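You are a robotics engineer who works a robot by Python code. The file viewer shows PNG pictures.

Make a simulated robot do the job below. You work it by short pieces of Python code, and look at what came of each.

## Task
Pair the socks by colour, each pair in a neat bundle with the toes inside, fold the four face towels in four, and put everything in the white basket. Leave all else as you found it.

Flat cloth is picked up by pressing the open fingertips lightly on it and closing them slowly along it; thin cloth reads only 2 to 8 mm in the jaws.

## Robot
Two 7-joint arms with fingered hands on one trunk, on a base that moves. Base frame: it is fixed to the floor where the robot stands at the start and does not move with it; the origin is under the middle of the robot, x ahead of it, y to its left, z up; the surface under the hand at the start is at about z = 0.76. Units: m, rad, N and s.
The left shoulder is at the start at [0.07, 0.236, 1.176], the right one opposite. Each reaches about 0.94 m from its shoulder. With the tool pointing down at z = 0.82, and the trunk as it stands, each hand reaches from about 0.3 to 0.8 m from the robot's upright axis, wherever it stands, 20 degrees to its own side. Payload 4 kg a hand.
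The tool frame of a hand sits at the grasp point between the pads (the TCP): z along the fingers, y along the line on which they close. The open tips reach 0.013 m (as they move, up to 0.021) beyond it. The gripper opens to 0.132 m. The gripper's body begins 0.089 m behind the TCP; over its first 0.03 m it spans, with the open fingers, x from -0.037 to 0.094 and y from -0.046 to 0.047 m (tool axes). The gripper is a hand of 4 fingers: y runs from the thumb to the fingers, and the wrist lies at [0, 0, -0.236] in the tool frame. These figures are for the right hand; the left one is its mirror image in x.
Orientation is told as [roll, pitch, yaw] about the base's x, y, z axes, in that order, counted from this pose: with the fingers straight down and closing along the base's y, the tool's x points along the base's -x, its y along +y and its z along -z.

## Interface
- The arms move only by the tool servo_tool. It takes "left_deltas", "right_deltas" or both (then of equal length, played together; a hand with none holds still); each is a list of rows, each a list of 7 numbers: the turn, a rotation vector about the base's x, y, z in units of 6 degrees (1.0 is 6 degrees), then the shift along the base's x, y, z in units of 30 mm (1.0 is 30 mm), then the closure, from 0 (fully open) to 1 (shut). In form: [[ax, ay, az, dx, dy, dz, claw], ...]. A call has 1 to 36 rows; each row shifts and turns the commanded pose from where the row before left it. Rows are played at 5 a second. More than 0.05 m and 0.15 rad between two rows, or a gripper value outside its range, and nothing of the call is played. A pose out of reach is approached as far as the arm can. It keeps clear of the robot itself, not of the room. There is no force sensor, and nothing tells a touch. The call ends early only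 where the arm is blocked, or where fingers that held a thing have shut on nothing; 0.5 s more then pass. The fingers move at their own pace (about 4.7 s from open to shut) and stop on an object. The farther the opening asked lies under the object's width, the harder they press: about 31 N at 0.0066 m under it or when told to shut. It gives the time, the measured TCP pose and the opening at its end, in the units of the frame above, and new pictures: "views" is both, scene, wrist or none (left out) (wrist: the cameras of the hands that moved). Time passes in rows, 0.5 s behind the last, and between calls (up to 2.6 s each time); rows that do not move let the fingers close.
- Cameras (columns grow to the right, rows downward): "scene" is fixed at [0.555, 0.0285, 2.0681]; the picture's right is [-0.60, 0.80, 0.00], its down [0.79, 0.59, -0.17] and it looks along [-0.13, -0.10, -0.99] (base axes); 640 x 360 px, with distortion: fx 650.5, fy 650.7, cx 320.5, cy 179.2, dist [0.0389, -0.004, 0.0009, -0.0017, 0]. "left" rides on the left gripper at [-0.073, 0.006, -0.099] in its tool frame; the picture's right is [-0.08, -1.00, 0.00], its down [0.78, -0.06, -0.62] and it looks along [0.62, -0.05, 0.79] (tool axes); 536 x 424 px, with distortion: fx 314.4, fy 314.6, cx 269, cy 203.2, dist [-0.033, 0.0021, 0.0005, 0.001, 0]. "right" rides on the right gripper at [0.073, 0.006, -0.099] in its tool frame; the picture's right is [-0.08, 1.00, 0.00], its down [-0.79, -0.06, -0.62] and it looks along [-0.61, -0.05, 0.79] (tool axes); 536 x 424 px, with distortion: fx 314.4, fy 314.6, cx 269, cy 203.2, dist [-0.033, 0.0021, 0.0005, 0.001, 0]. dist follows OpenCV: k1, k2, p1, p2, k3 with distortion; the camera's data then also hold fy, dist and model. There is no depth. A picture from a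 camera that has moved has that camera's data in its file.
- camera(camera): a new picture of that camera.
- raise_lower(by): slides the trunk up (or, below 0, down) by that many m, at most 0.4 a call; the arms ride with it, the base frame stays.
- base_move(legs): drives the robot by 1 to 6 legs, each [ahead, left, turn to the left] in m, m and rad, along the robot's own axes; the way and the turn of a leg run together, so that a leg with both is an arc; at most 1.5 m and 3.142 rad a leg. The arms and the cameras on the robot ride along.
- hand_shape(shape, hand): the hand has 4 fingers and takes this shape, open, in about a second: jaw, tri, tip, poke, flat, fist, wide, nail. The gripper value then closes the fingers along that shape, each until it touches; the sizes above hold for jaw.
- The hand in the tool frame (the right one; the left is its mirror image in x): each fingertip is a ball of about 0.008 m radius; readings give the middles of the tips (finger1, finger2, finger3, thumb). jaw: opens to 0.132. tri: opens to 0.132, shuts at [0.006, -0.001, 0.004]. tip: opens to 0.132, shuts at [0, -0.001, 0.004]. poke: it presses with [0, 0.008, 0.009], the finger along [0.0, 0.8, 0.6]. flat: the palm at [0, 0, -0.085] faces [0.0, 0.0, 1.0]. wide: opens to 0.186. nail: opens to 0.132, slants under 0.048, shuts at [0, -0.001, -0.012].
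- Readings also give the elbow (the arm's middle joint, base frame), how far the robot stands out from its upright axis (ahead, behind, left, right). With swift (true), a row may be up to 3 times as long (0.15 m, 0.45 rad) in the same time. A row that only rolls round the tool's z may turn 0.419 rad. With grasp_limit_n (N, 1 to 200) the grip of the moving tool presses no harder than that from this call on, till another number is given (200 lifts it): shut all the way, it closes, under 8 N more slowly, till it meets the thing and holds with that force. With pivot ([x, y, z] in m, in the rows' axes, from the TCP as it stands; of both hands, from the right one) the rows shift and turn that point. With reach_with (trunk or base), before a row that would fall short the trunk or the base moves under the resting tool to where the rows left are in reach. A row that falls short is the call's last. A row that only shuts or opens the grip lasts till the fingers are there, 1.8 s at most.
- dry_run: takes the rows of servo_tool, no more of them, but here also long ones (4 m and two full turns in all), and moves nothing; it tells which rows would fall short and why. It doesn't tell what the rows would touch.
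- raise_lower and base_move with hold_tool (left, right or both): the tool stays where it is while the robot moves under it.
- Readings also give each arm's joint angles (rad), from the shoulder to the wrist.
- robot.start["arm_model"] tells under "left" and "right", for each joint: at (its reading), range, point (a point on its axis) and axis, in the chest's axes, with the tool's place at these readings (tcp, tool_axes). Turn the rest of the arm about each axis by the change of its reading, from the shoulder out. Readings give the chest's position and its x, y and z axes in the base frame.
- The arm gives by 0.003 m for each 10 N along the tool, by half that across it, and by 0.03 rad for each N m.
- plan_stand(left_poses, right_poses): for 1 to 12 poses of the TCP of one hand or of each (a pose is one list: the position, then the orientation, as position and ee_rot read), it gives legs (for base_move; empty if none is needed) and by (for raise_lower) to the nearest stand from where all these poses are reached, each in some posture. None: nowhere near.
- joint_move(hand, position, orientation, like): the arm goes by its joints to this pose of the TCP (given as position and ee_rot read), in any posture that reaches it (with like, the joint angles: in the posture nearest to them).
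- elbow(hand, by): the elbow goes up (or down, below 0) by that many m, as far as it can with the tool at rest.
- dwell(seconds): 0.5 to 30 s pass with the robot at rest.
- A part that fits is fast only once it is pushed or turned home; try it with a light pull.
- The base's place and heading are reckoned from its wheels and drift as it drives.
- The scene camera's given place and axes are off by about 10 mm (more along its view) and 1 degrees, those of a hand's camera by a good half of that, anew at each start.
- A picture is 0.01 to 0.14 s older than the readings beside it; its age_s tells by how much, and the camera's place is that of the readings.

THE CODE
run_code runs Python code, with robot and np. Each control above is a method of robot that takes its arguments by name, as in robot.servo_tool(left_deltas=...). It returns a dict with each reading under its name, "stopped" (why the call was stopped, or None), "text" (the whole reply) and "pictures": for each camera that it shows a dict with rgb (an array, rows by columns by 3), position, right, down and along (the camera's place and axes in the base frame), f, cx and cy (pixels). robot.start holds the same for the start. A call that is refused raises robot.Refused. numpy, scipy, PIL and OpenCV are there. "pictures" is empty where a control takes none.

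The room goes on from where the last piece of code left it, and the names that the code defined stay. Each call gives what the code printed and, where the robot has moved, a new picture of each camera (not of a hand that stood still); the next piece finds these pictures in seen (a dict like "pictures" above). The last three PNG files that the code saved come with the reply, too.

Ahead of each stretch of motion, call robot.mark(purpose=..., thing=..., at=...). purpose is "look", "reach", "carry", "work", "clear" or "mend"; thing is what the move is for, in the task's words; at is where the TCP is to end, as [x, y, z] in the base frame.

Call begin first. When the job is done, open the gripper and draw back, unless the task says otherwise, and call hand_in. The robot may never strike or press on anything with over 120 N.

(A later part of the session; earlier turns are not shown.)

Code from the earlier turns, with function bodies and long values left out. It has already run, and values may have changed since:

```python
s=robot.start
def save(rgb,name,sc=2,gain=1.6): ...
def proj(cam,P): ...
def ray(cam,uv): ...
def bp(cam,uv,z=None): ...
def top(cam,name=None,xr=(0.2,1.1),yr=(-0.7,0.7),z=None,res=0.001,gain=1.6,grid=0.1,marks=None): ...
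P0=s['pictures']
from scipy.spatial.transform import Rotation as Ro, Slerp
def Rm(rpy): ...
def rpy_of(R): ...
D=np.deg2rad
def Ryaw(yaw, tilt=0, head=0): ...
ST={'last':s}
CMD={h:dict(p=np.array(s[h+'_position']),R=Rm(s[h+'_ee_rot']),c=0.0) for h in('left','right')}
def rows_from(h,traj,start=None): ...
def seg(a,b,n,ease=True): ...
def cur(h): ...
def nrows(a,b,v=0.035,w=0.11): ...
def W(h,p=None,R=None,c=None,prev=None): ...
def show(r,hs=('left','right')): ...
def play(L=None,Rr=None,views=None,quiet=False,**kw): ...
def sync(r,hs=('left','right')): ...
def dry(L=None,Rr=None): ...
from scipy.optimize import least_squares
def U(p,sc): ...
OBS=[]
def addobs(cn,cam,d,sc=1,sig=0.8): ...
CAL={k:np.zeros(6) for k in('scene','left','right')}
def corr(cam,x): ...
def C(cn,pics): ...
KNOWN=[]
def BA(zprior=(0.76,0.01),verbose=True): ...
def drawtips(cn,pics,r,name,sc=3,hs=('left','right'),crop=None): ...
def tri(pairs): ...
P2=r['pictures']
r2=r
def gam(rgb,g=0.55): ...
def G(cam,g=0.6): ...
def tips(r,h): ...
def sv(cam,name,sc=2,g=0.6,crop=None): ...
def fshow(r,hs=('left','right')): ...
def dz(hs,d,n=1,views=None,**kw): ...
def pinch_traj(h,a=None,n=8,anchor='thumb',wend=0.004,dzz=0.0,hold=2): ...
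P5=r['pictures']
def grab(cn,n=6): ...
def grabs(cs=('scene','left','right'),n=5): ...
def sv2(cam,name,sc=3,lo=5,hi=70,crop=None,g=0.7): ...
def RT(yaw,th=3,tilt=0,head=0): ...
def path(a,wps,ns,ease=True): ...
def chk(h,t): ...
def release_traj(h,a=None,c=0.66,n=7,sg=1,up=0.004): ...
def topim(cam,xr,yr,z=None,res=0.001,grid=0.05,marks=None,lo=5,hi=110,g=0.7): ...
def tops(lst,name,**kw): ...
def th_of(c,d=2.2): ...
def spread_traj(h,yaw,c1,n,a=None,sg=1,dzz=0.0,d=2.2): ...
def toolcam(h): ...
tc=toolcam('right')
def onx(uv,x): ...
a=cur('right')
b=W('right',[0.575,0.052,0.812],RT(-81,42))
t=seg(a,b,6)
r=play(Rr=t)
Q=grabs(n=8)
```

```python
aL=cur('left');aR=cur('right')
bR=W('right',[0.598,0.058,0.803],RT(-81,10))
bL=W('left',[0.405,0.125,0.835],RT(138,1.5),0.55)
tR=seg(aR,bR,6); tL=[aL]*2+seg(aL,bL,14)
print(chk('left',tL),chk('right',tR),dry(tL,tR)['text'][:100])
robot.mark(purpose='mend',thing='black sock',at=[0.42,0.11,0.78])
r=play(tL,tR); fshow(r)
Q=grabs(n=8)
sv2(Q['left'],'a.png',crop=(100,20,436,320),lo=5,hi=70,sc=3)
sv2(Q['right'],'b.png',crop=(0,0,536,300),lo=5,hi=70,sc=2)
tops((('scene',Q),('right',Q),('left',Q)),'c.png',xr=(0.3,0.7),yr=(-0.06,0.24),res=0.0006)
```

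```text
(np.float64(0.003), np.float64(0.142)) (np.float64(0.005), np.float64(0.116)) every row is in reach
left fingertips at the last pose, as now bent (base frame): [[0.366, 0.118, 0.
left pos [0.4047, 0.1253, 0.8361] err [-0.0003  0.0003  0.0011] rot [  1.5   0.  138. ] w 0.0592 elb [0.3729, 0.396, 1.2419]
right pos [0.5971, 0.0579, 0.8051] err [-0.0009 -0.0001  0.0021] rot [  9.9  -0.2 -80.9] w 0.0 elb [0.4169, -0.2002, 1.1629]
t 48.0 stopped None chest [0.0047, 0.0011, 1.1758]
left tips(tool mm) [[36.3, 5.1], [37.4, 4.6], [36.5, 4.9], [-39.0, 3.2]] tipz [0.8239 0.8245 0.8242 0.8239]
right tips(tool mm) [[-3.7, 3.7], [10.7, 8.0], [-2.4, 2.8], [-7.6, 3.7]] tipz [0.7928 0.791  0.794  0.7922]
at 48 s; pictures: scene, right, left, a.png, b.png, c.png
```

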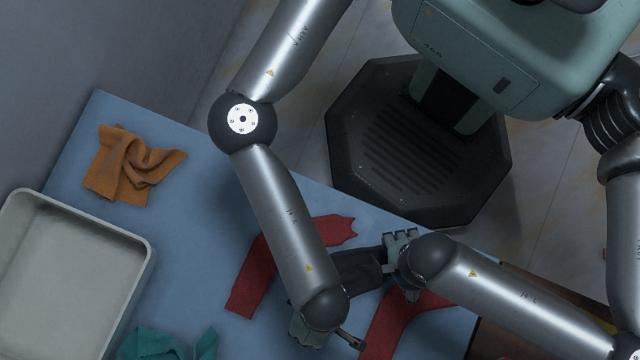

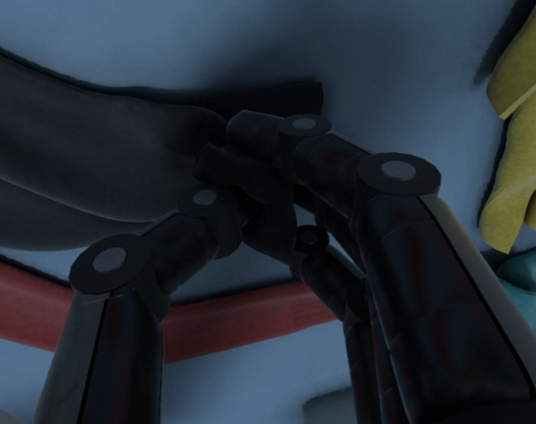

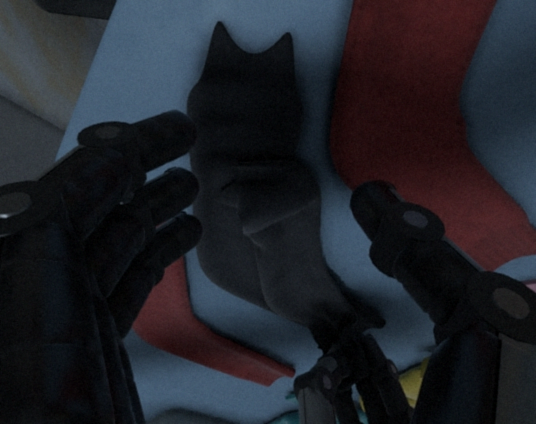

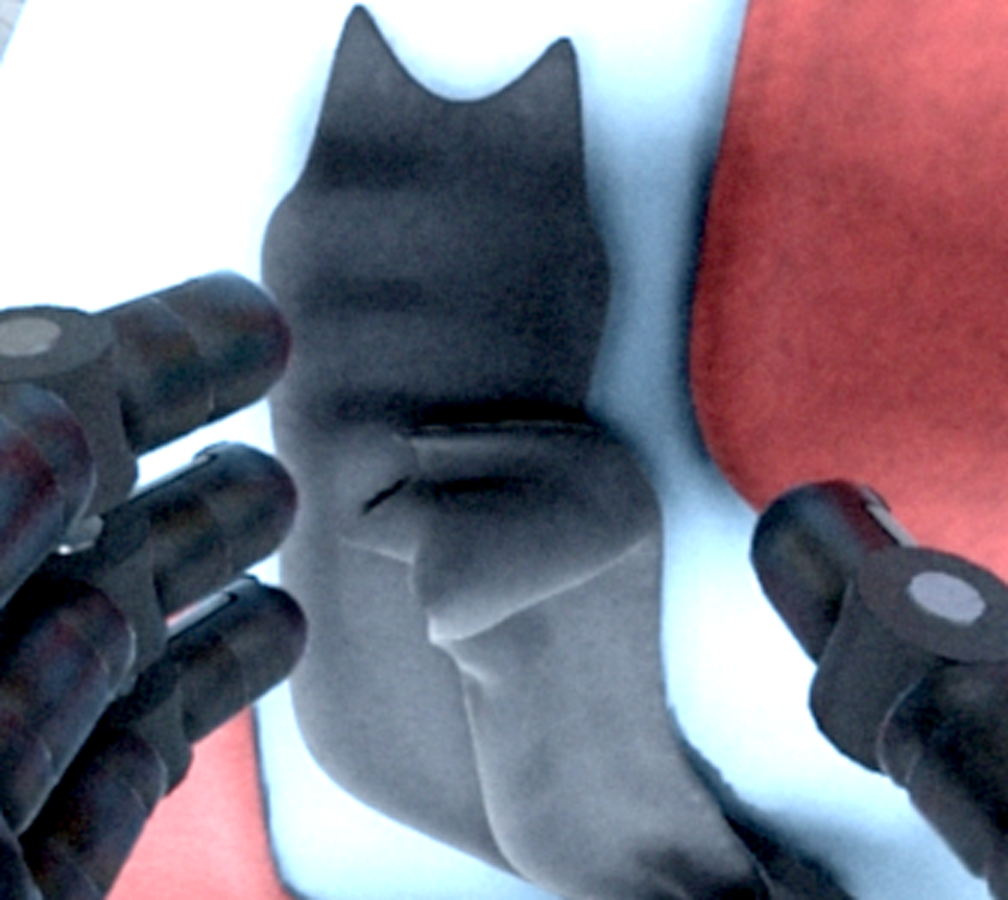

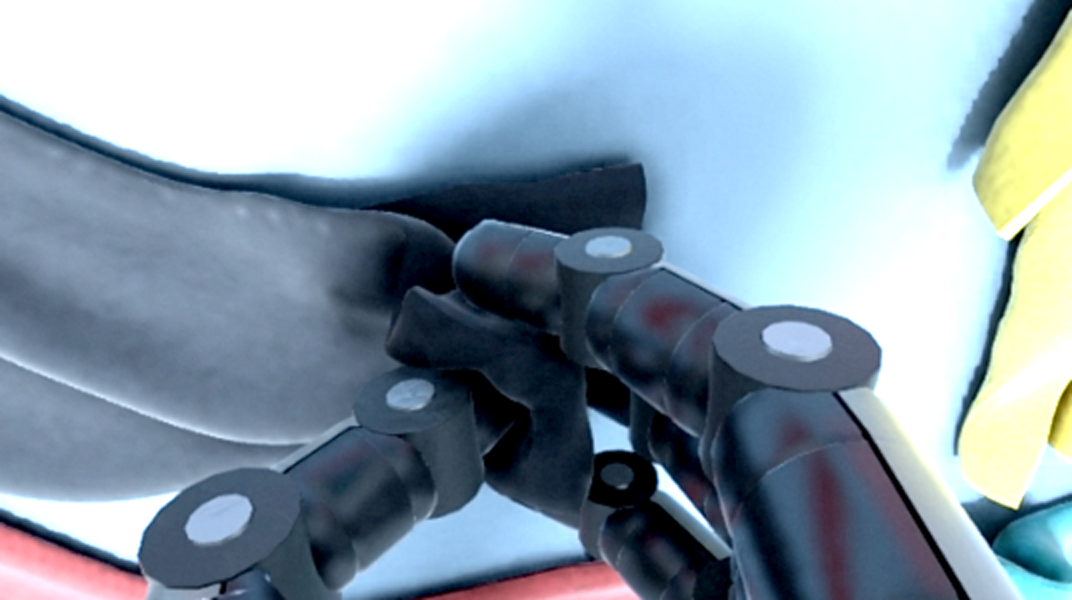

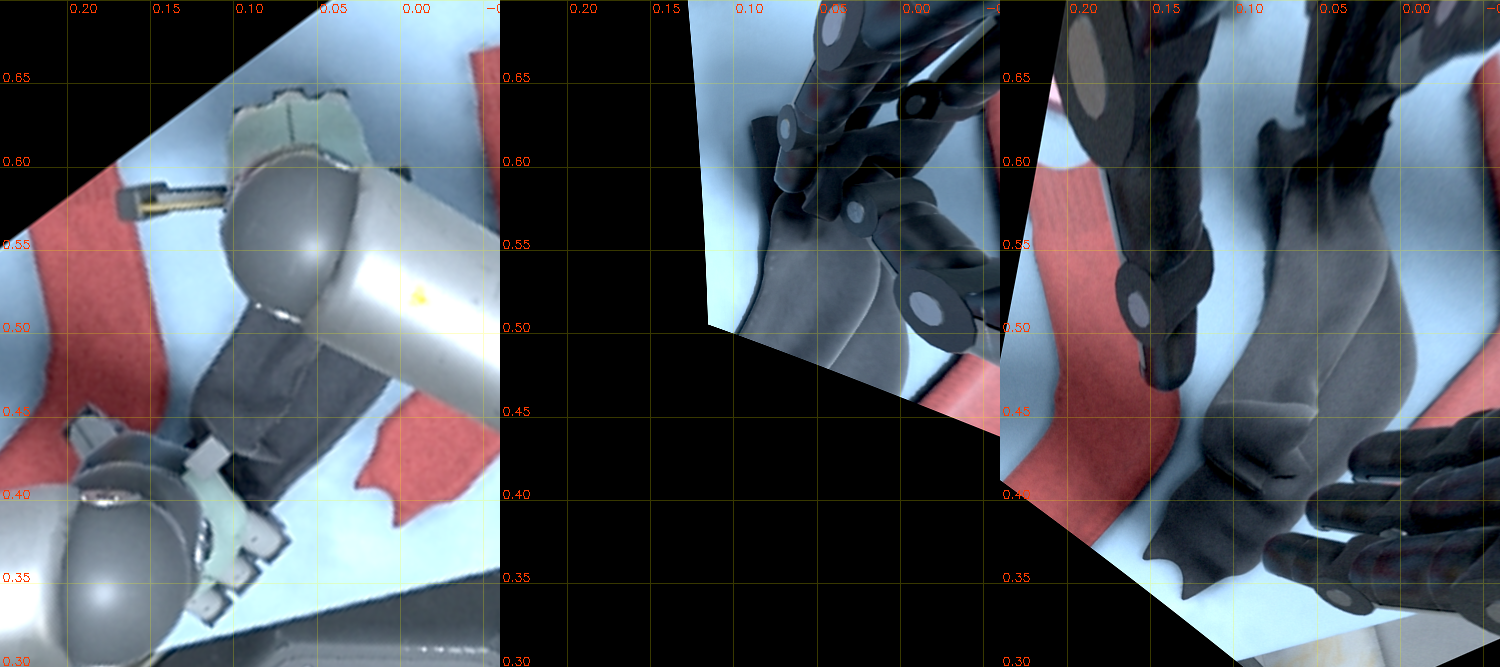

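```python
aL=cur('left');aR=cur('right')
bL=W('left',[0.36,0.27,0.93],RT(138,0,22,-48),0.55)
tL=seg(aL,bL,6)
tR=[aR]*2+path(aR,[W('right',[0.565,0.066,0.90],RT(-78,5)),W('right',[0.46,0.07,1.0],RT(-72,0))],[4,6])
print(chk('left',tL),chk('right',tR),dry(tL,tR)['text'][:100])
robot.mark(purpose='mend',thing='black sock',at=[0.46,0.07,1.0])
r=play(tL,tR); fshow(r)
Q=grabs(n=6)
sv2(Q['left'],'a.png',lo=5,hi=90,sc=2)
sv2(Q['right'],'b.png',lo=5,hi=90,sc=2)
```

```text
(np.float64(0.037), np.float64(0.08)) (np.float64(0.03), np.float64(0.025)) left hand would fall short: row 4, 5, 6 (row 4: joint 4, 5 at its end (1 is at the shoulder); short 
left pos [0.3761, 0.2185, 0.8962] err [ 0.0161 -0.0515 -0.0338] rot [  2.3  13.6 138.3] w 0.0592 elb [0.238, 0.5412, 1.1711]
right pos [0.5841, 0.0615, 0.8497] err [ 0.1241 -0.0085 -0.1503] rot [  7.2   0.  -79.4] w 0.0 elb [0.415, -0.1959, 1.212]
t 50.2 stopped None chest [0.0041, 0.0018, 1.1759]
left tips(tool mm) [[36.3, 5.1], [37.4, 4.6], [36.5, 4.9], [-39.0, 3.2]] tipz [0.8793 0.885  0.8903 0.8836]
right tips(tool mm) [[-3.7, 3.7], [10.7, 8.0], [-2.4, 2.8], [-7.6, 3.7]] tipz [0.8376 0.8351 0.8386 0.8371]
at 50 s; pictures: scene, right, left, a.png, b.png
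```

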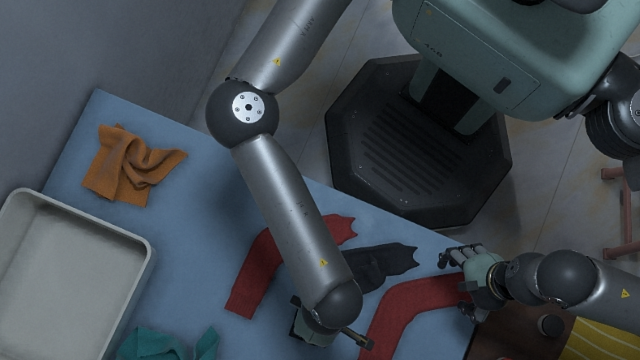

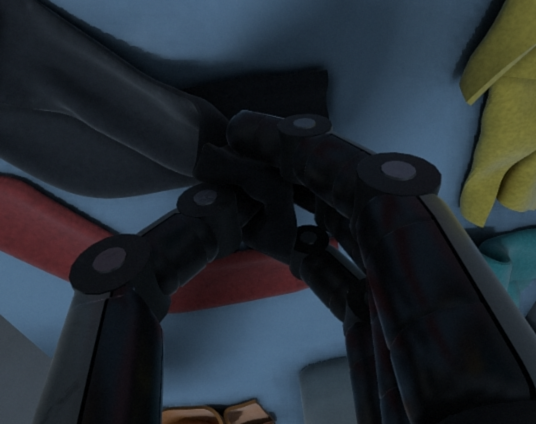

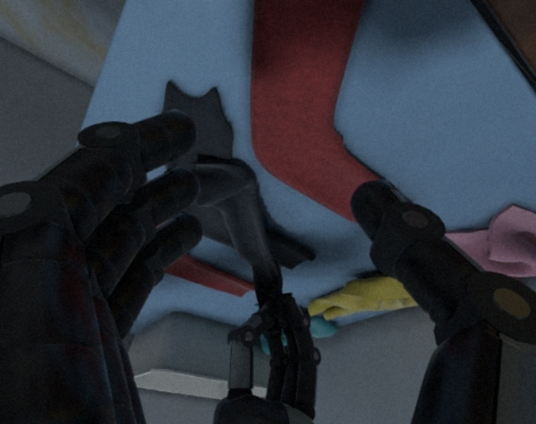

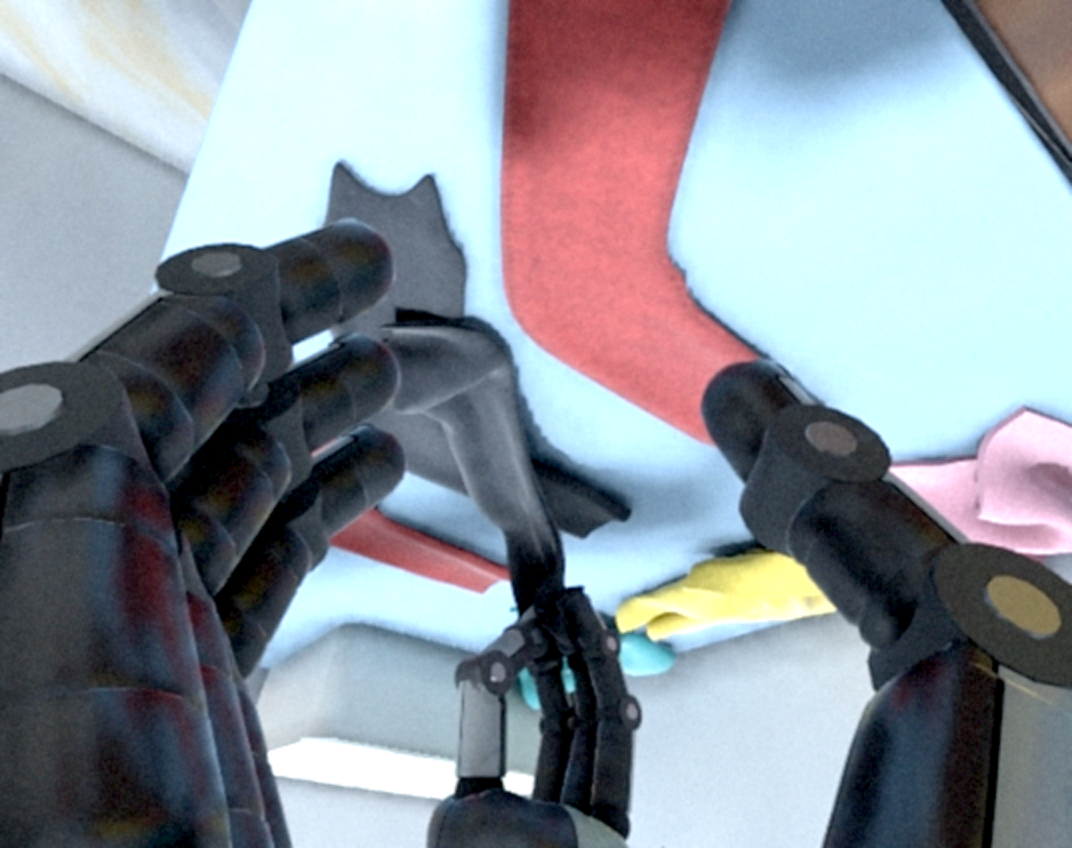

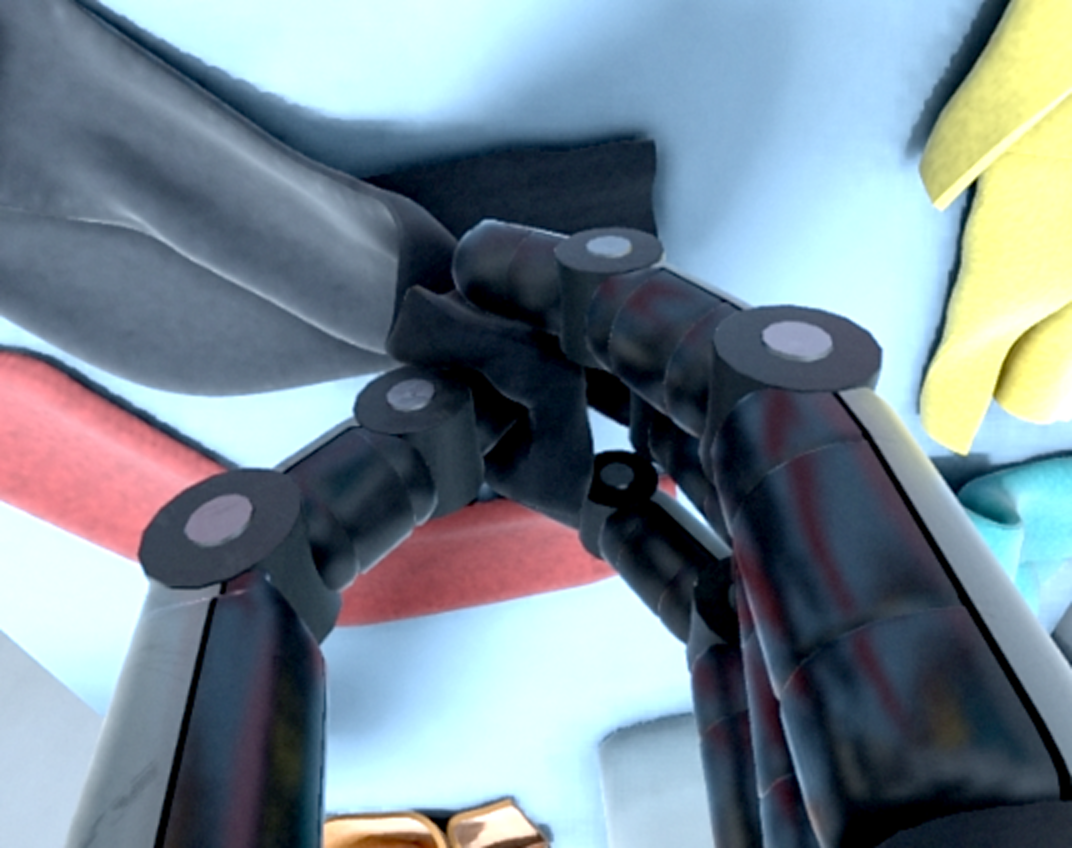

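```python
print(r['text'])
def sync(r,hs=('left','right')):
    off={'left':np.array([-0.0005,0.0004,0.001]),'right':np.array([-0.001,0.0003,0.0024])}
    for h in hs:
        CMD[h]['p']=np.array(r[h+'_position'])-off[h]; CMD[h]['R']=Rm(r[h+'_ee_rot'])
sync(r)
def drychk(L=None,Rr=None):
    n=max(len(L or []),len(Rr or []))
    if n>36:  # thin out
        idx=np.unique(np.round(np.linspace(0,n-1,36)).astype(int))
        pad=lambda t:[ (list(t)+[t[-1]]*(n-len(t)))[i] for i in idx] if t else None
        L,Rr=pad(L),pad(Rr)
    d=dry(L,Rr); ok=d['text'].startswith('every row is in reach')
    if not ok: print('DRY:',d['text'])
    return ok
def go(L=None,Rr=None,force=False,**kw):
    for h,t in(('left',L),('right',Rr)):
        if t:
            a,b=chk(h,t)
            lim=(0.15,0.45) if kw.get('swift') else (0.05,0.15)
            if a>lim[0] or b>lim[1]: raise Exception(f'row too long {h} {a} {b}')
    if not drychk(L,Rr) and not force: raise Exception('not in reach; nothing moved')
    r=play(L,Rr,**kw)
    hs=[h for h,t in(('left',L),('right',Rr)) if t]
    for h in hs:
        if np.linalg.norm(np.array(r[h+'_position'])-CMD[h]['p'])>0.015:
            print('FELL SHORT',h); print(r['text']); sync(r,[h])
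    if not kw.get('quiet'): fshow(r,hs)
    return r
# arm model
AM=s['arm_model']
def fk(h,q):
    m=AM[h]; R=np.eye(3); t=np.zeros(3); pts=[]
    for i in range(7):
        ax=np.array(m['axis'][i]); ax=ax/np.linalg.norm(ax); p=np.array(m['point'][i]); pts.append(R@p+t)
        Ri=Ro.from_rotvec(ax*(q[i]-m['at'][i])).as_matrix()
        t=t+R@(p-Ri@p); R=R@Ri
    return R@np.array(m['tcp'])+t, R@np.array(m['tool_axes']).T, np.array(pts)
def chest(r=None):
    r=r or ST['last']; return np.array(r['chest position']),np.array(r['chest axes']).T
for h in('left','right'):
    p,R,pts=fk(h,r[h+'_joint angles']); cp,cR=chest(); print(cp+cR@p,np.rad2deg(rpy_of(cR@R)),cp+cR@pts[3])
aR=cur('right')
tR=path(aR,[W('right',[0.54,0.066,0.92],RT(-78,5)),W('right',[0.475,0.06,1.0],RT(-72,0))],[3,4])
print(drychk(Rr=tR))
```

```text
t: 50.2
left_position: [0.3761, 0.2185, 0.8962]
left_ee_rot: [0.04, 0.237, 2.414]
left_gripper_width: 0.0592
left_shape: jaw
left_fingertips: [[-0.023, 0.0363, 0.0051], [-0.0008, 0.0374, 0.0046], [0.023, 0.0365, 0.0049], [0.0002, -0.039, 0.0032]]
left_joint angles: [1.499, 1.157, -1.361, 2.517, -1.464, -0.01, 0.628]
left_elbow: [0.238, 0.5412, 1.1711]
left hand out of reach, approached as far as the arm can: row 4 (row 4: joint 4, 5 at its end (1 is at the shoulder); short by 0.013 m and 0.035 rad)
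right_position: [0.5841, 0.0615, 0.8497]
right_ee_rot: [0.126, 0.0, -1.386]
right_gripper_width: 0.0
right_shape: jaw
right_fingertips: [[0.0229, -0.0037, 0.0037], [0.0006, 0.0107, 0.008], [-0.0229, -0.0024, 0.0028], [0.0006, -0.0076, 0.0037]]
right_joint angles: [1.696, -0.026, -1.822, 1.244, -1.309, 0.086, 2.67]
right_elbow: [0.415, -0.1959, 1.212]
left joints allow a turn about the tool's z of: [3.491, -2.269]
right joints allow a turn about the tool's z of: [0.349, -6.109]
trunk travel left (down, up): [-0.655, 0.285]
robot x, y, heading: [0.0011, 0.0014, 0.001]
stands out: [0.63, 0.29, 0.61, 0.29]
chest position: [0.0041, 0.0018, 1.1759]
chest axes: [[1.0, 0.0001, -0.0035], [-0.0001, 1.0, -0.0016], [0.0035, 0.0016, 1.0]]
[0.37248658 0.21937016 0.89745161] [  2.24973538  13.73528428 138.2727158 ] [0.23764908 0.54415734 1.16929019]
[0.58071269 0.06211757 0.85155044] [  7.31585565  -0.10148811 -79.4560775 ] [ 0.41465987 -0.19305671  1.21220089]
True
at 50 s; pictures: scene
```

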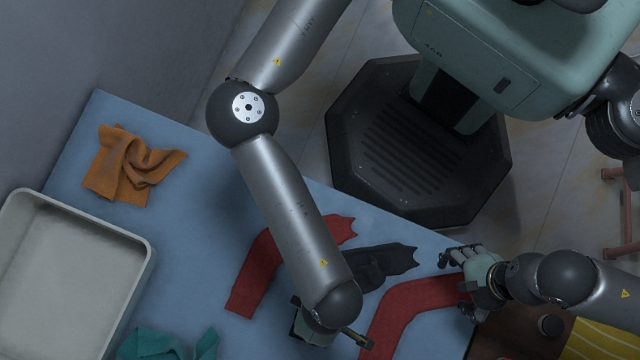

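```python
r=go(Rr=tR)
Q=grabs(n=6)
sv2(Q['left'],'a.png',lo=5,hi=90,sc=2)
sv2(Q['right'],'b.png',lo=5,hi=90,sc=2)
```

```text
right pos [0.4746, 0.0611, 1.0027] err [-0.0004  0.0011  0.0027] rot [  0.2  -0.1 -72. ] w 0.0 elb [0.365, -0.212, 1.36]
t 52.0 stopped None chest [0.0037, 0.0017, 1.1759]
right tips(tool mm) [[-4.3, 2.5], [10.7, 8.0], [-2.4, 2.8], [-7.9, 3.0]] tipz [0.9921 0.9867 0.9919 0.9917]
at 54 s; pictures: scene, right, a.png, b.png
```

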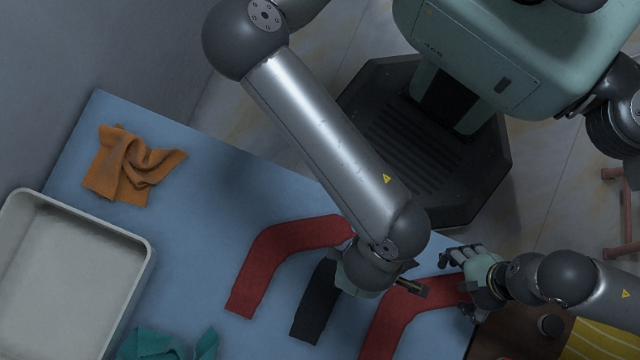

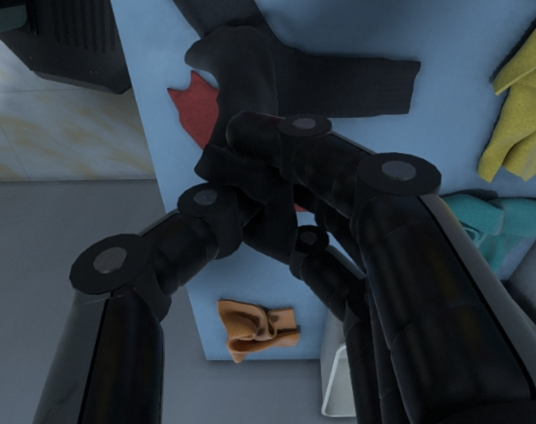

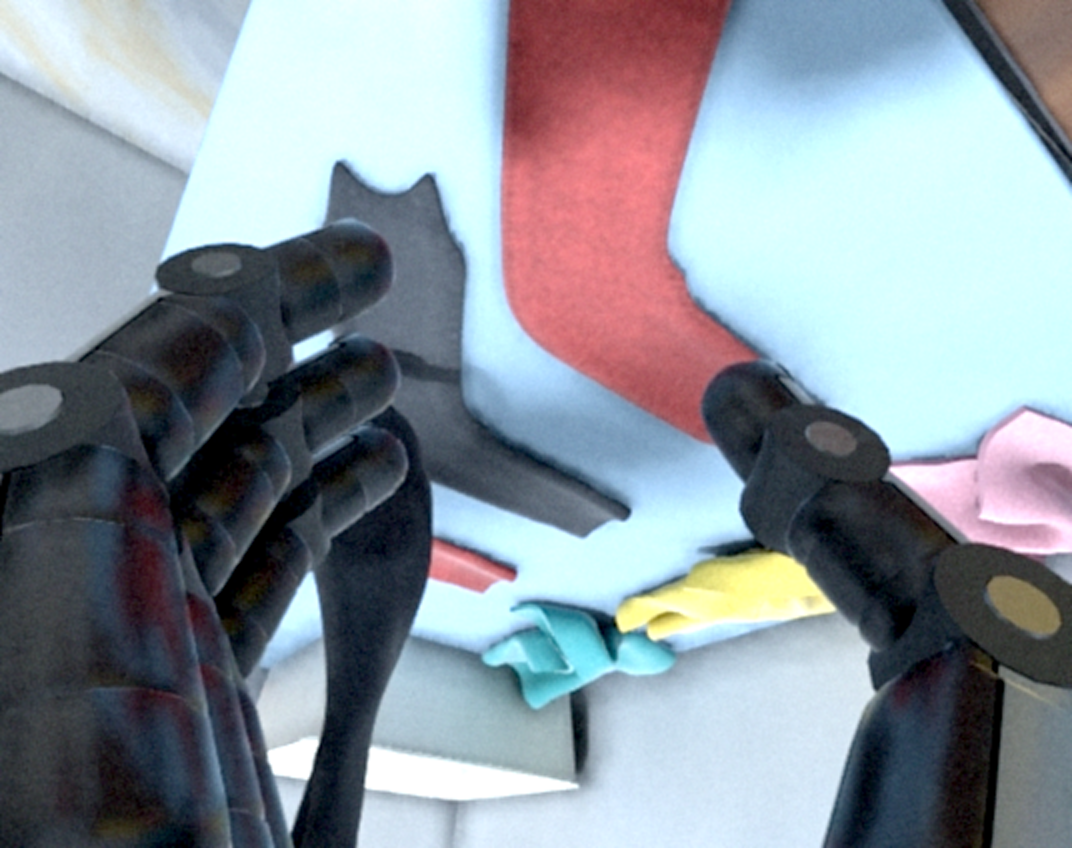

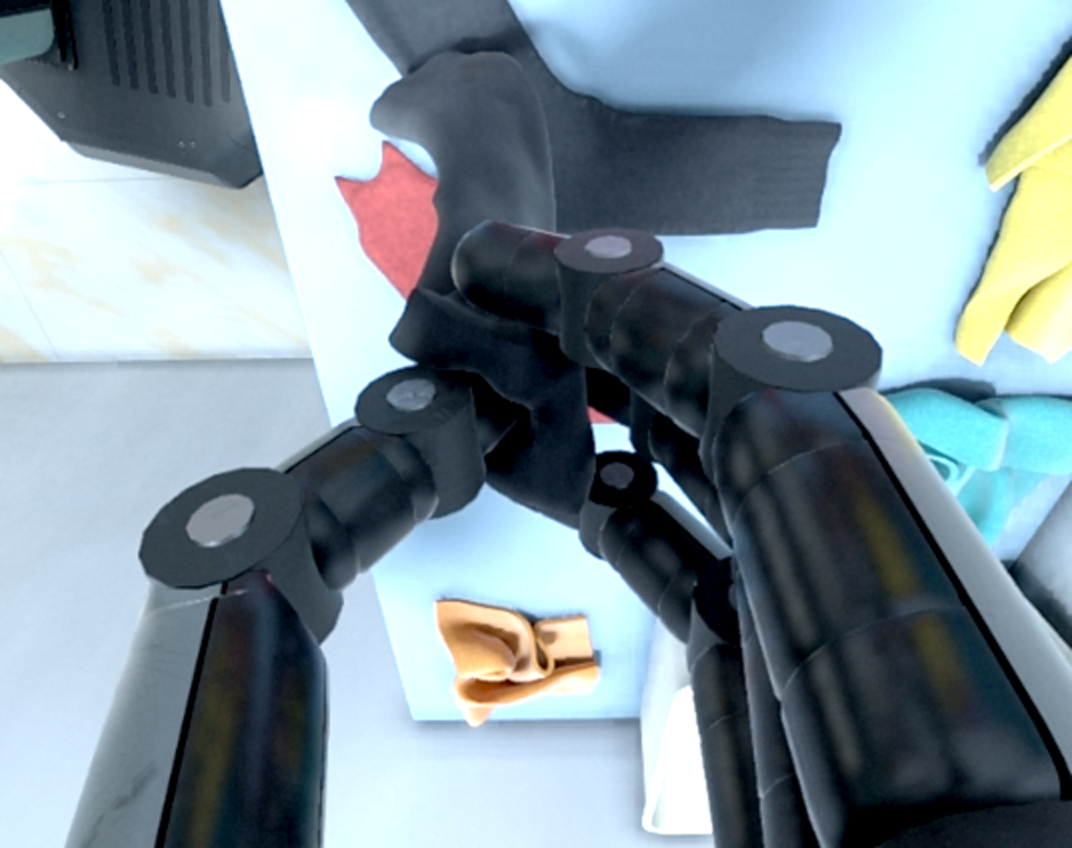

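```python
a=cur('left')
r=go(L=[W('left',c=0.25),W('left',c=0.05)])
Q=grabs(n=8)
sv2(Q['left'],'a.png',lo=5,hi=70,sc=4,crop=(60,50,330,330))
sv2(Q['right'],'b.png',lo=5,hi=70,sc=5,crop=(140,0,340,170))
```

```text
left pos [0.3762, 0.2182, 0.8963] err [-0.0004  0.0001  0.0011] rot [  2.3  13.6 138.3] w 0.1238 elb [0.238, 0.5412, 1.1711]
t 56.0 stopped None chest [0.0037, 0.0017, 1.1759]
left tips(tool mm) [[70.6, 5.1], [71.0, 4.6], [70.6, 4.6], [-71.5, 3.0]] tipz [0.8806 0.8865 0.892  0.8827]
at 56 s; pictures: scene, left, a.png, b.png
```

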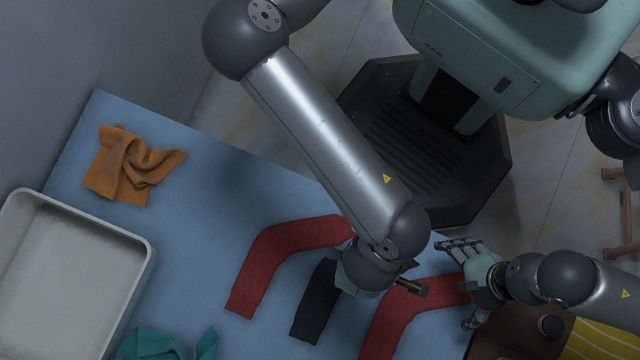

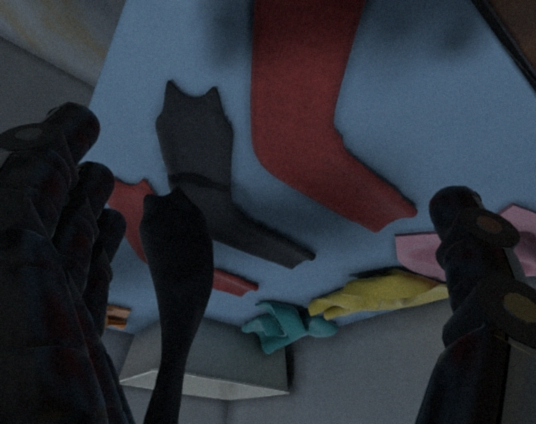

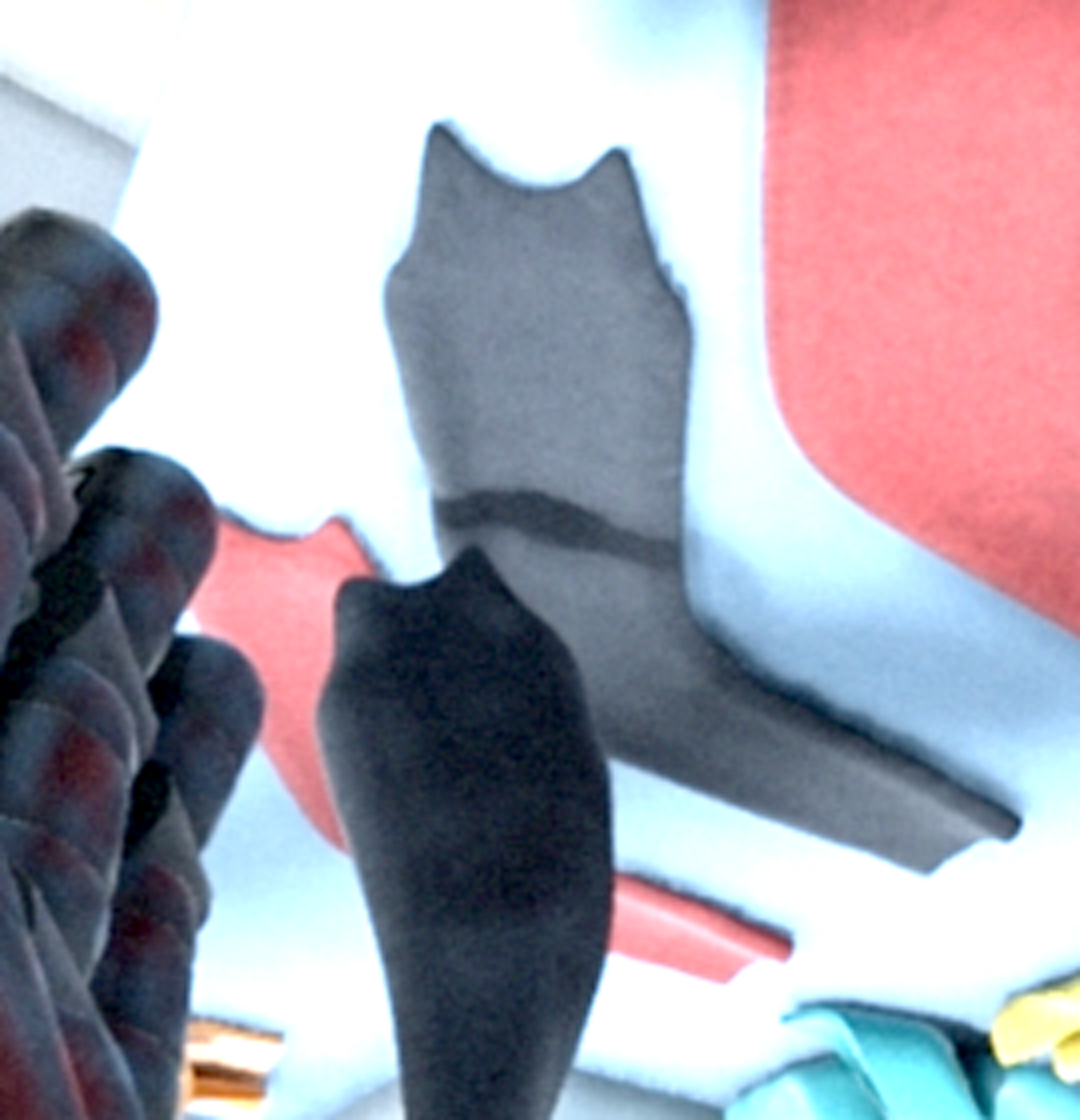

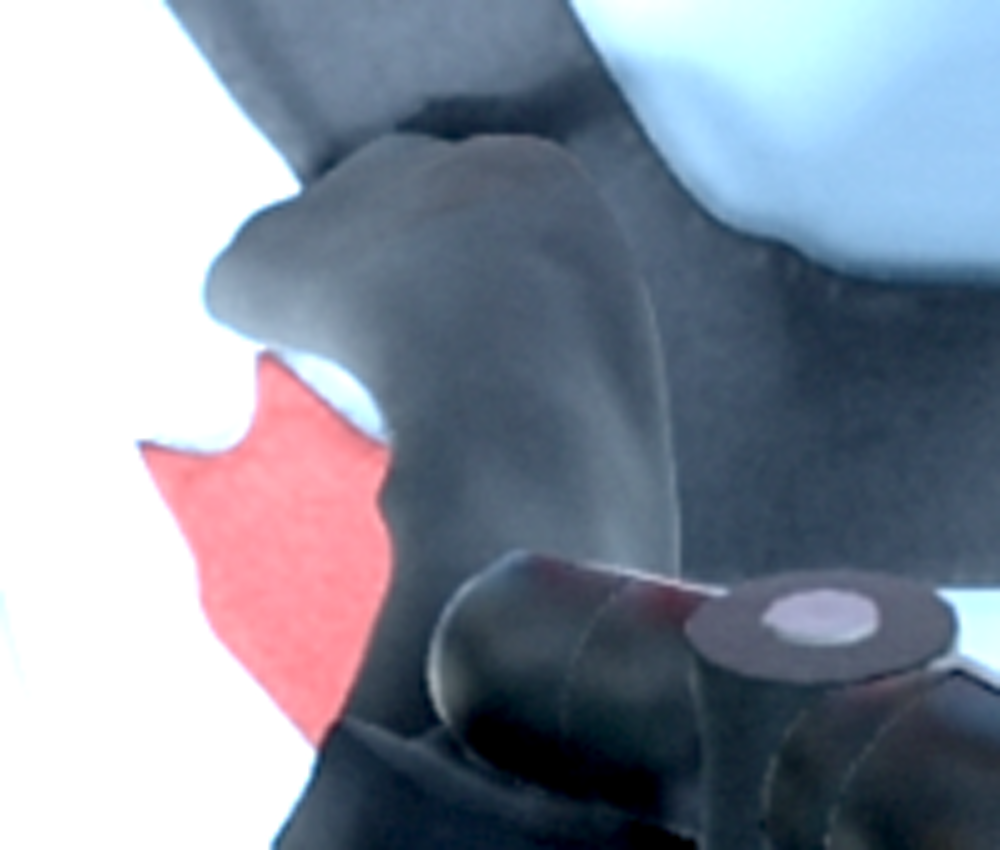

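```python
cl=C('left',Q); cr=C('right',Q)
sh=bp(cl,[(172,178),(229,189)],0.765); print('shadow',sh)
for uv in [(146,195),(178,187),(140,228),(212,260)]:
    print(uv,[np.round(bp(cl,[uv],z)[0],3).tolist() for z in(0.78,0.80,0.82,0.84)])
print('lower toe',bp(cl,[(169,81),(215,87)],0.763))
print(tri([(cl,(140,228)),(cr,(181,58))]))
aL=cur('left');aR=cur('right')
bL=W('left',[0.47,0.305,0.93],RT(112,0,8,-80),0.05)
bR=W('right',aR[0]+[-0.055,0.06,0.0])
tL=seg(aL,bL,5); tR=[aR]*2+seg(aR,bR,6)
print(drychk(tL,tR))
```

```text
shadow [[0.40840395 0.04836585 0.765     ]
 [0.45295142 0.08459794 0.765     ]]
(146, 195) [[0.401, 0.022, 0.78], [0.39, 0.048, 0.8], [0.38, 0.075, 0.82], [0.369, 0.101, 0.84]]
(178, 187) [[0.412, 0.059, 0.78], [0.4, 0.082, 0.8], [0.388, 0.104, 0.82], [0.377, 0.127, 0.84]]
(140, 228) [[0.432, -0.036, 0.78], [0.419, -0.004, 0.8], [0.405, 0.029, 0.82], [0.391, 0.061, 0.84]]
(212, 260) [[0.531, -0.018, 0.78], [0.507, 0.012, 0.8], [0.483, 0.042, 0.82], [0.459, 0.073, 0.84]]
lower toe [[0.34068232 0.13017604 0.763     ]
 [0.36482148 0.15452255 0.763     ]]
[0.4006582  0.0517908  0.83072372]
True
at 56 s; pictures: scene
```

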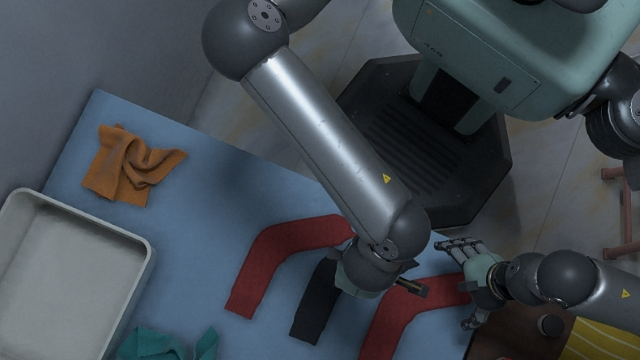

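```python
QA=Q
sv2(P5['scene'],'a.png',sc=8,crop=(335,205,505,310),lo=5,hi=130)
sv2(P2['left'],'b.png',sc=2,lo=5,hi=100)
sv2(QA['left'],'c.png',sc=2,lo=5,hi=100)
```

```text
at 56 s; pictures: a.png, b.png, c.png
```

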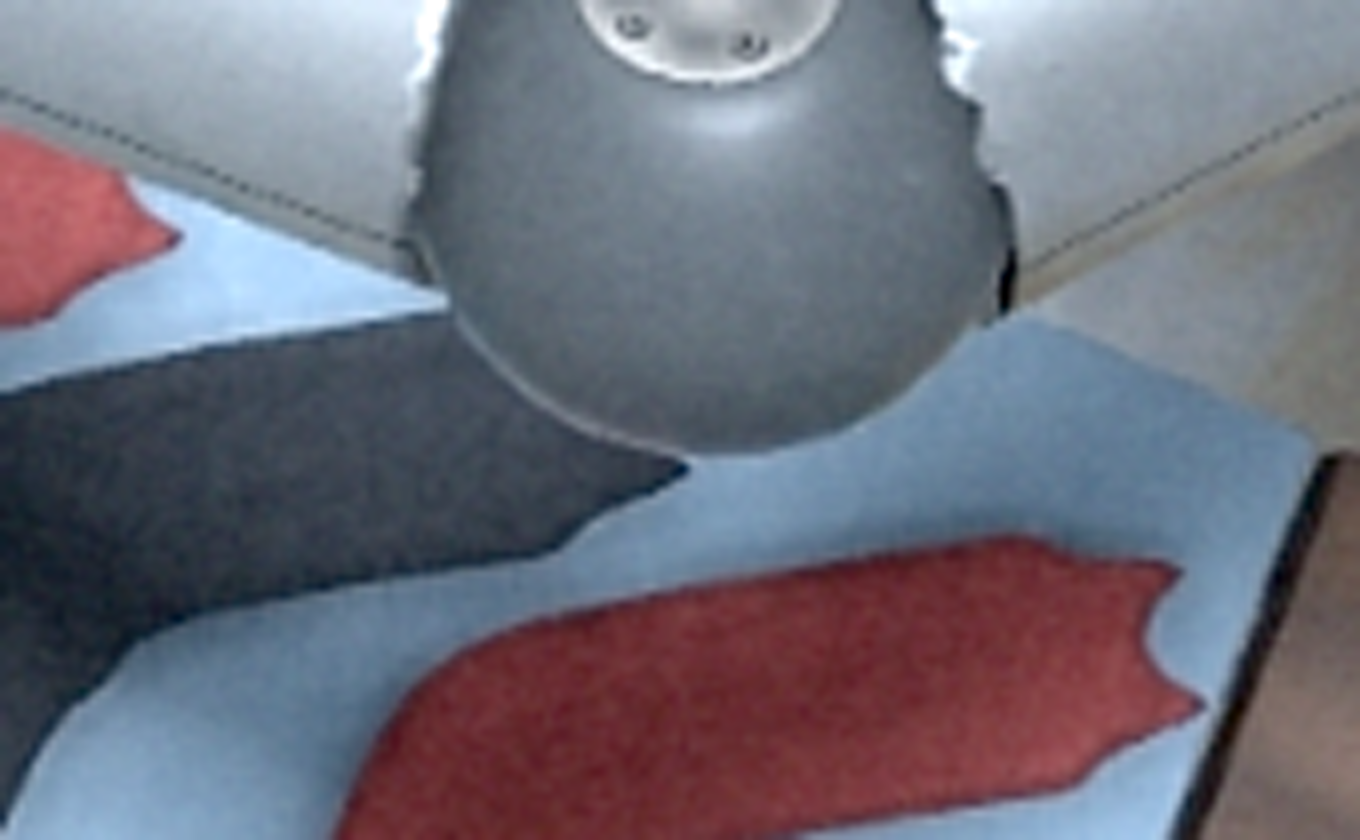

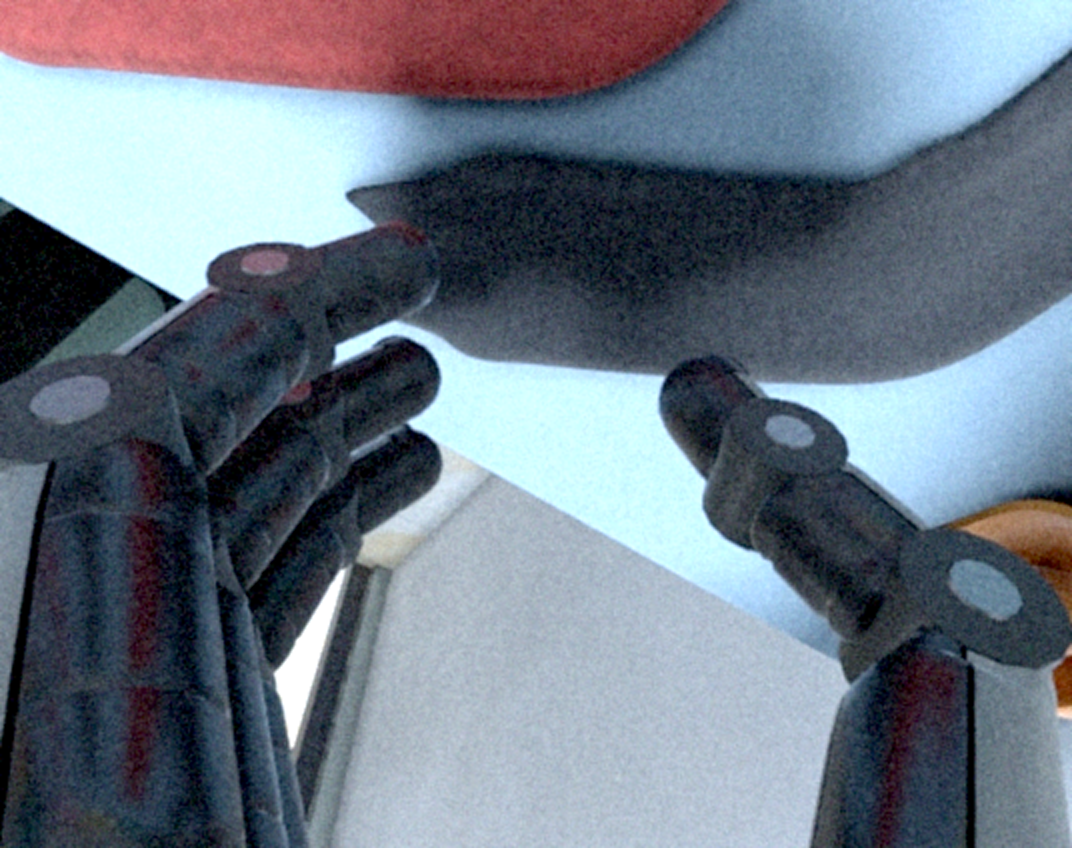

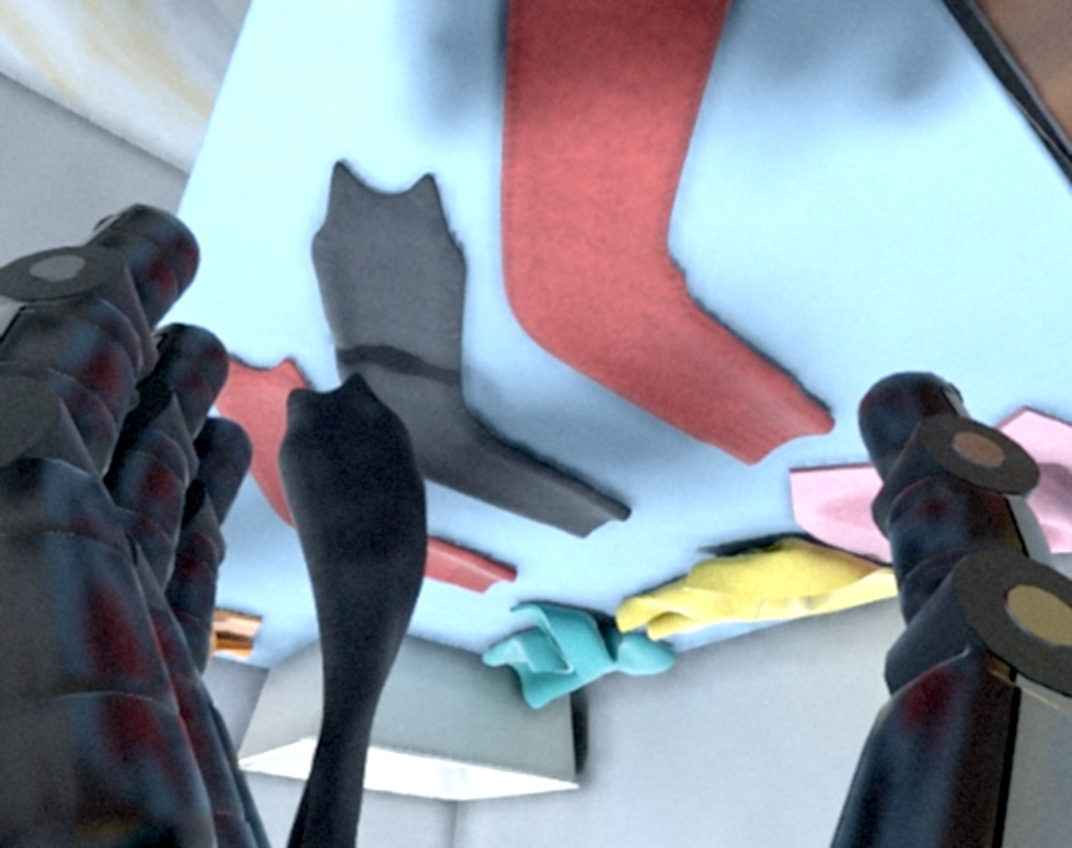

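```python
def addcrop(cn,cam,d,sc,off,sig=0.8):
    for k,p in d.items():
        u=U(p,sc); OBS.append((cn,cam,k,(u[0]+off[0],u[1]+off[1]),sig))
addcrop('scene',P5['scene'],dict(H1=(692,466),G2=(1184,571),H2=(1205,706)),8,(335,205),0.6)
addcrop('left',QA['left'],dict(G1=(440,122),H1=(620,149),J=(337,517),D=(794,945),C=(725,982)),4,(60,50),1.2)
addcrop('right',QA['right'],dict(I=(138,442),J=(261,350)),5,(140,0),1.0)
addobs('left',P0['left'],dict(G1=(437,333),H1=(392,292),G2=(220,361)),2,1.2)
addobs('left',P2['left'],dict(H=(345,193)),2,2.0)
KNOWN.clear()
def addtips(h,pics,r,uvs,tp):
    R=Rm(r[h+'_ee_rot']); p=np.array(r[h+'_position'])
    for uv,t in zip(uvs,tp): KNOWN.append((h,pics[h],p+R@np.array(t),uv,2.5))
addtips('left',P2,r2,[U(x,2) for x in[(395,272),(400,378),(406,463),(701,400)]],[(-.023,.029,.005),(0,.029,.005),(.023,.029,.005),(0,-.030,.004)])
addtips('right',P2,r2,[(341.5,125),(337,180),(334,222),(191,189)],[(.023,.0285,.005),(0,.0285,.005),(-.023,.0285,.005),(0,-.030,.004)])
OFF={k:np.zeros(3) for k in('scene','left','right')}
def shifted(cam,o):
    c=dict(cam); c['position']=cam['position']+o; return c
def BA2(zprior=(0.760,0.002)):
    names=sorted({o[2] for o in OBS}); init={}
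    for o in OBS: init[o[2]]=bp(corr(o[1],CAL[o[0]]),[o[3]])[0,:2]
    x0=np.concatenate([CAL['scene'],CAL['left'],CAL['right'],[zprior[0]],np.zeros(6)]+[init[n] for n in names])
    def f(x,det=False):
        cal=dict(scene=x[:6],left=x[6:12],right=x[12:18]); z=x[18]; off=dict(scene=np.zeros(3),left=x[19:22],right=x[22:25]); res=[]
        for cn,cam,k,uv,sg in OBS:
            i=names.index(k); P=[x[25+2*i],x[26+2*i],z+0.003]
            e=(proj(shifted(corr(cam,cal[cn]),off[cn]),P)-uv); res+=list(e/sg)
            if det and np.abs(e).max()>1: print(cn,k,np.round(e,1),end='; ')
        for cn,cam,P,uv,sg in KNOWN:
            e=(proj(corr(cam,cal[cn]),P)-uv); res+=list(e/sg)
            if det: print(cn,'known',np.round(e,1),end='; ')
        res+=list(x[:3]/np.array([.008,.008,.015]))+list(x[3:6]/D(0.8))
        for o in(6,12): res+=list(x[o:o+3]/.004)+list(x[o+3:o+6]/D(0.5))
        res+=list(x[19:25]/np.array([.003,.003,.001]*2))
        res.append((z-zprior[0])/zprior[1])
        return np.array(res)
    sol=least_squares(f,x0,x_scale=0.01,loss='soft_l1',f_scale=2); x=sol.x
    CAL['scene'],CAL['left'],CAL['right']=x[:6],x[6:12],x[12:18]; OFF['left']=x[19:22]; OFF['right']=x[22:25]
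    f(x,True); print()
    for k in CAL: print(k,np.round(CAL[k][:3],4),np.round(np.rad2deg(CAL[k][3:]),2),np.round(OFF[k],4))
    print('z',x[18])
    return {n:x[25+2*i:27+2*i] for i,n in enumerate(names)}
PT=BA2(); print({k:np.round(v,3).tolist() for k,v in PT.items()})
def C(cn,pics): return shifted(corr(pics[cn],CAL[cn]),OFF[cn])
cl=C('left',QA); cr=C('right',QA)
print('shadow',bp(cl,[(172,178),(229,189)],0.765))
for uv in [(146,195),(178,187),(140,228)]:
    print(uv,[np.round(bp(cl,[uv],z)[0],3).tolist() for z in(0.78,0.79,0.80,0.82)])
print(tri([(cl,(140,228)),(cr,(181,58))]))
```

```text
right K [-1.1  0.2]; left J [-0.1  1.2]; left J [1.5 1. ]; left C [-1.  -0.5]; left H1 [0.2 1. ]; left H [ 1.9 -0.8]; left known [-1.6 -1.4]; left known [ 0.3 -0.3]; left known [0.9 0.1]; left known [ 0.3 -0.6]; right known [-0.7 -0.3]; right known [ 0.2 -0.7]; right known [0.3 1. ]; right known [-0.1  1.8]; 
scene [ 0.0029 -0.0025 -0.0002] [ 0.45  0.45 -0.41] [0. 0. 0.]
left [-0.0005 -0.0041  0.0034] [-0.47 -0.69  0.08] [0.0027 0.0026 0.0002]
right [-0.0008  0.0026  0.0015] [0.59 0.71 0.36] [-0.002  -0.0028 -0.0004]
z 0.7607103035912088
{'A': [0.707, -0.233], 'B': [0.695, -0.179], 'C': [0.677, -0.096], 'D': [0.663, -0.042], 'E': [0.646, 0.039], 'F': [0.632, 0.094], 'G': [0.411, -0.135], 'G1': [0.349, 0.136], 'G2': [0.319, 0.271], 'H': [0.434, -0.109], 'H1': [0.373, 0.159], 'H2': [0.343, 0.294], 'I': [0.38, 0.001], 'J': [0.404, 0.025], 'K': [0.619, -0.349]}
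shadow [[0.41757717 0.05170901 0.765     ]
 [0.46233295 0.08764873 0.765     ]]
(146, 195) [[0.41, 0.026, 0.78], [0.405, 0.039, 0.79], [0.399, 0.052, 0.8], [0.388, 0.079, 0.82]]
(178, 187) [[0.421, 0.063, 0.78], [0.415, 0.074, 0.79], [0.409, 0.086, 0.8], [0.397, 0.109, 0.82]]
(140, 228) [[0.442, -0.034, 0.78], [0.435, -0.017, 0.79], [0.428, -0.001, 0.8], [0.413, 0.032, 0.82]]
[0.40465116 0.0525182  0.83214079]
at 56 s; pictures: none, as the robot has not moved
```

```python
aL=cur('left');aR=cur('right')
bL=W('left',[0.46,0.33,0.93],RT(122,0,10,-70),0.05)
w1=W('right',[0.424,0.150,0.985]); w2=W('right',[0.428,0.146,0.958]); w3=W('right',[0.462,0.110,0.915])
tL=seg(aL,bL,5); tR=[aR]*2+seg(aR,w1,6)+path(w1,[w2,w3],[3,5])
r=go(tL,tR)
Q=grabs(n=6)
sv2(Q['left'],'a.png',lo=5,hi=90,sc=2)
sv2(Q['right'],'b.png',lo=5,hi=90,sc=2)
```

```text
left pos [0.4594, 0.3302, 0.931] err [-0.0006  0.0002  0.001 ] rot [  2.2  10.3 122.1] w 0.1238 elb [0.2081, 0.5521, 1.226]
right pos [0.4611, 0.1101, 0.9175] err [-0.0009  0.0001  0.0025] rot [  0.2  -0.2 -71.9] w 0.0 elb [0.3851, -0.163, 1.3073]
t 59.6 stopped None chest [0.004, 0.0022, 1.1763]
left tips(tool mm) [[70.6, 5.1], [71.0, 4.6], [70.6, 4.6], [-71.5, 3.0]] tipz [0.9164 0.9211 0.9252 0.9174]
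right tips(tool mm) [[-4.3, 2.5], [10.7, 8.0], [-2.4, 2.8], [-7.9, 3.0]] tipz [0.9069 0.9015 0.9068 0.9065]
at 60 s; pictures: scene, right, left, a.png, b.png
```

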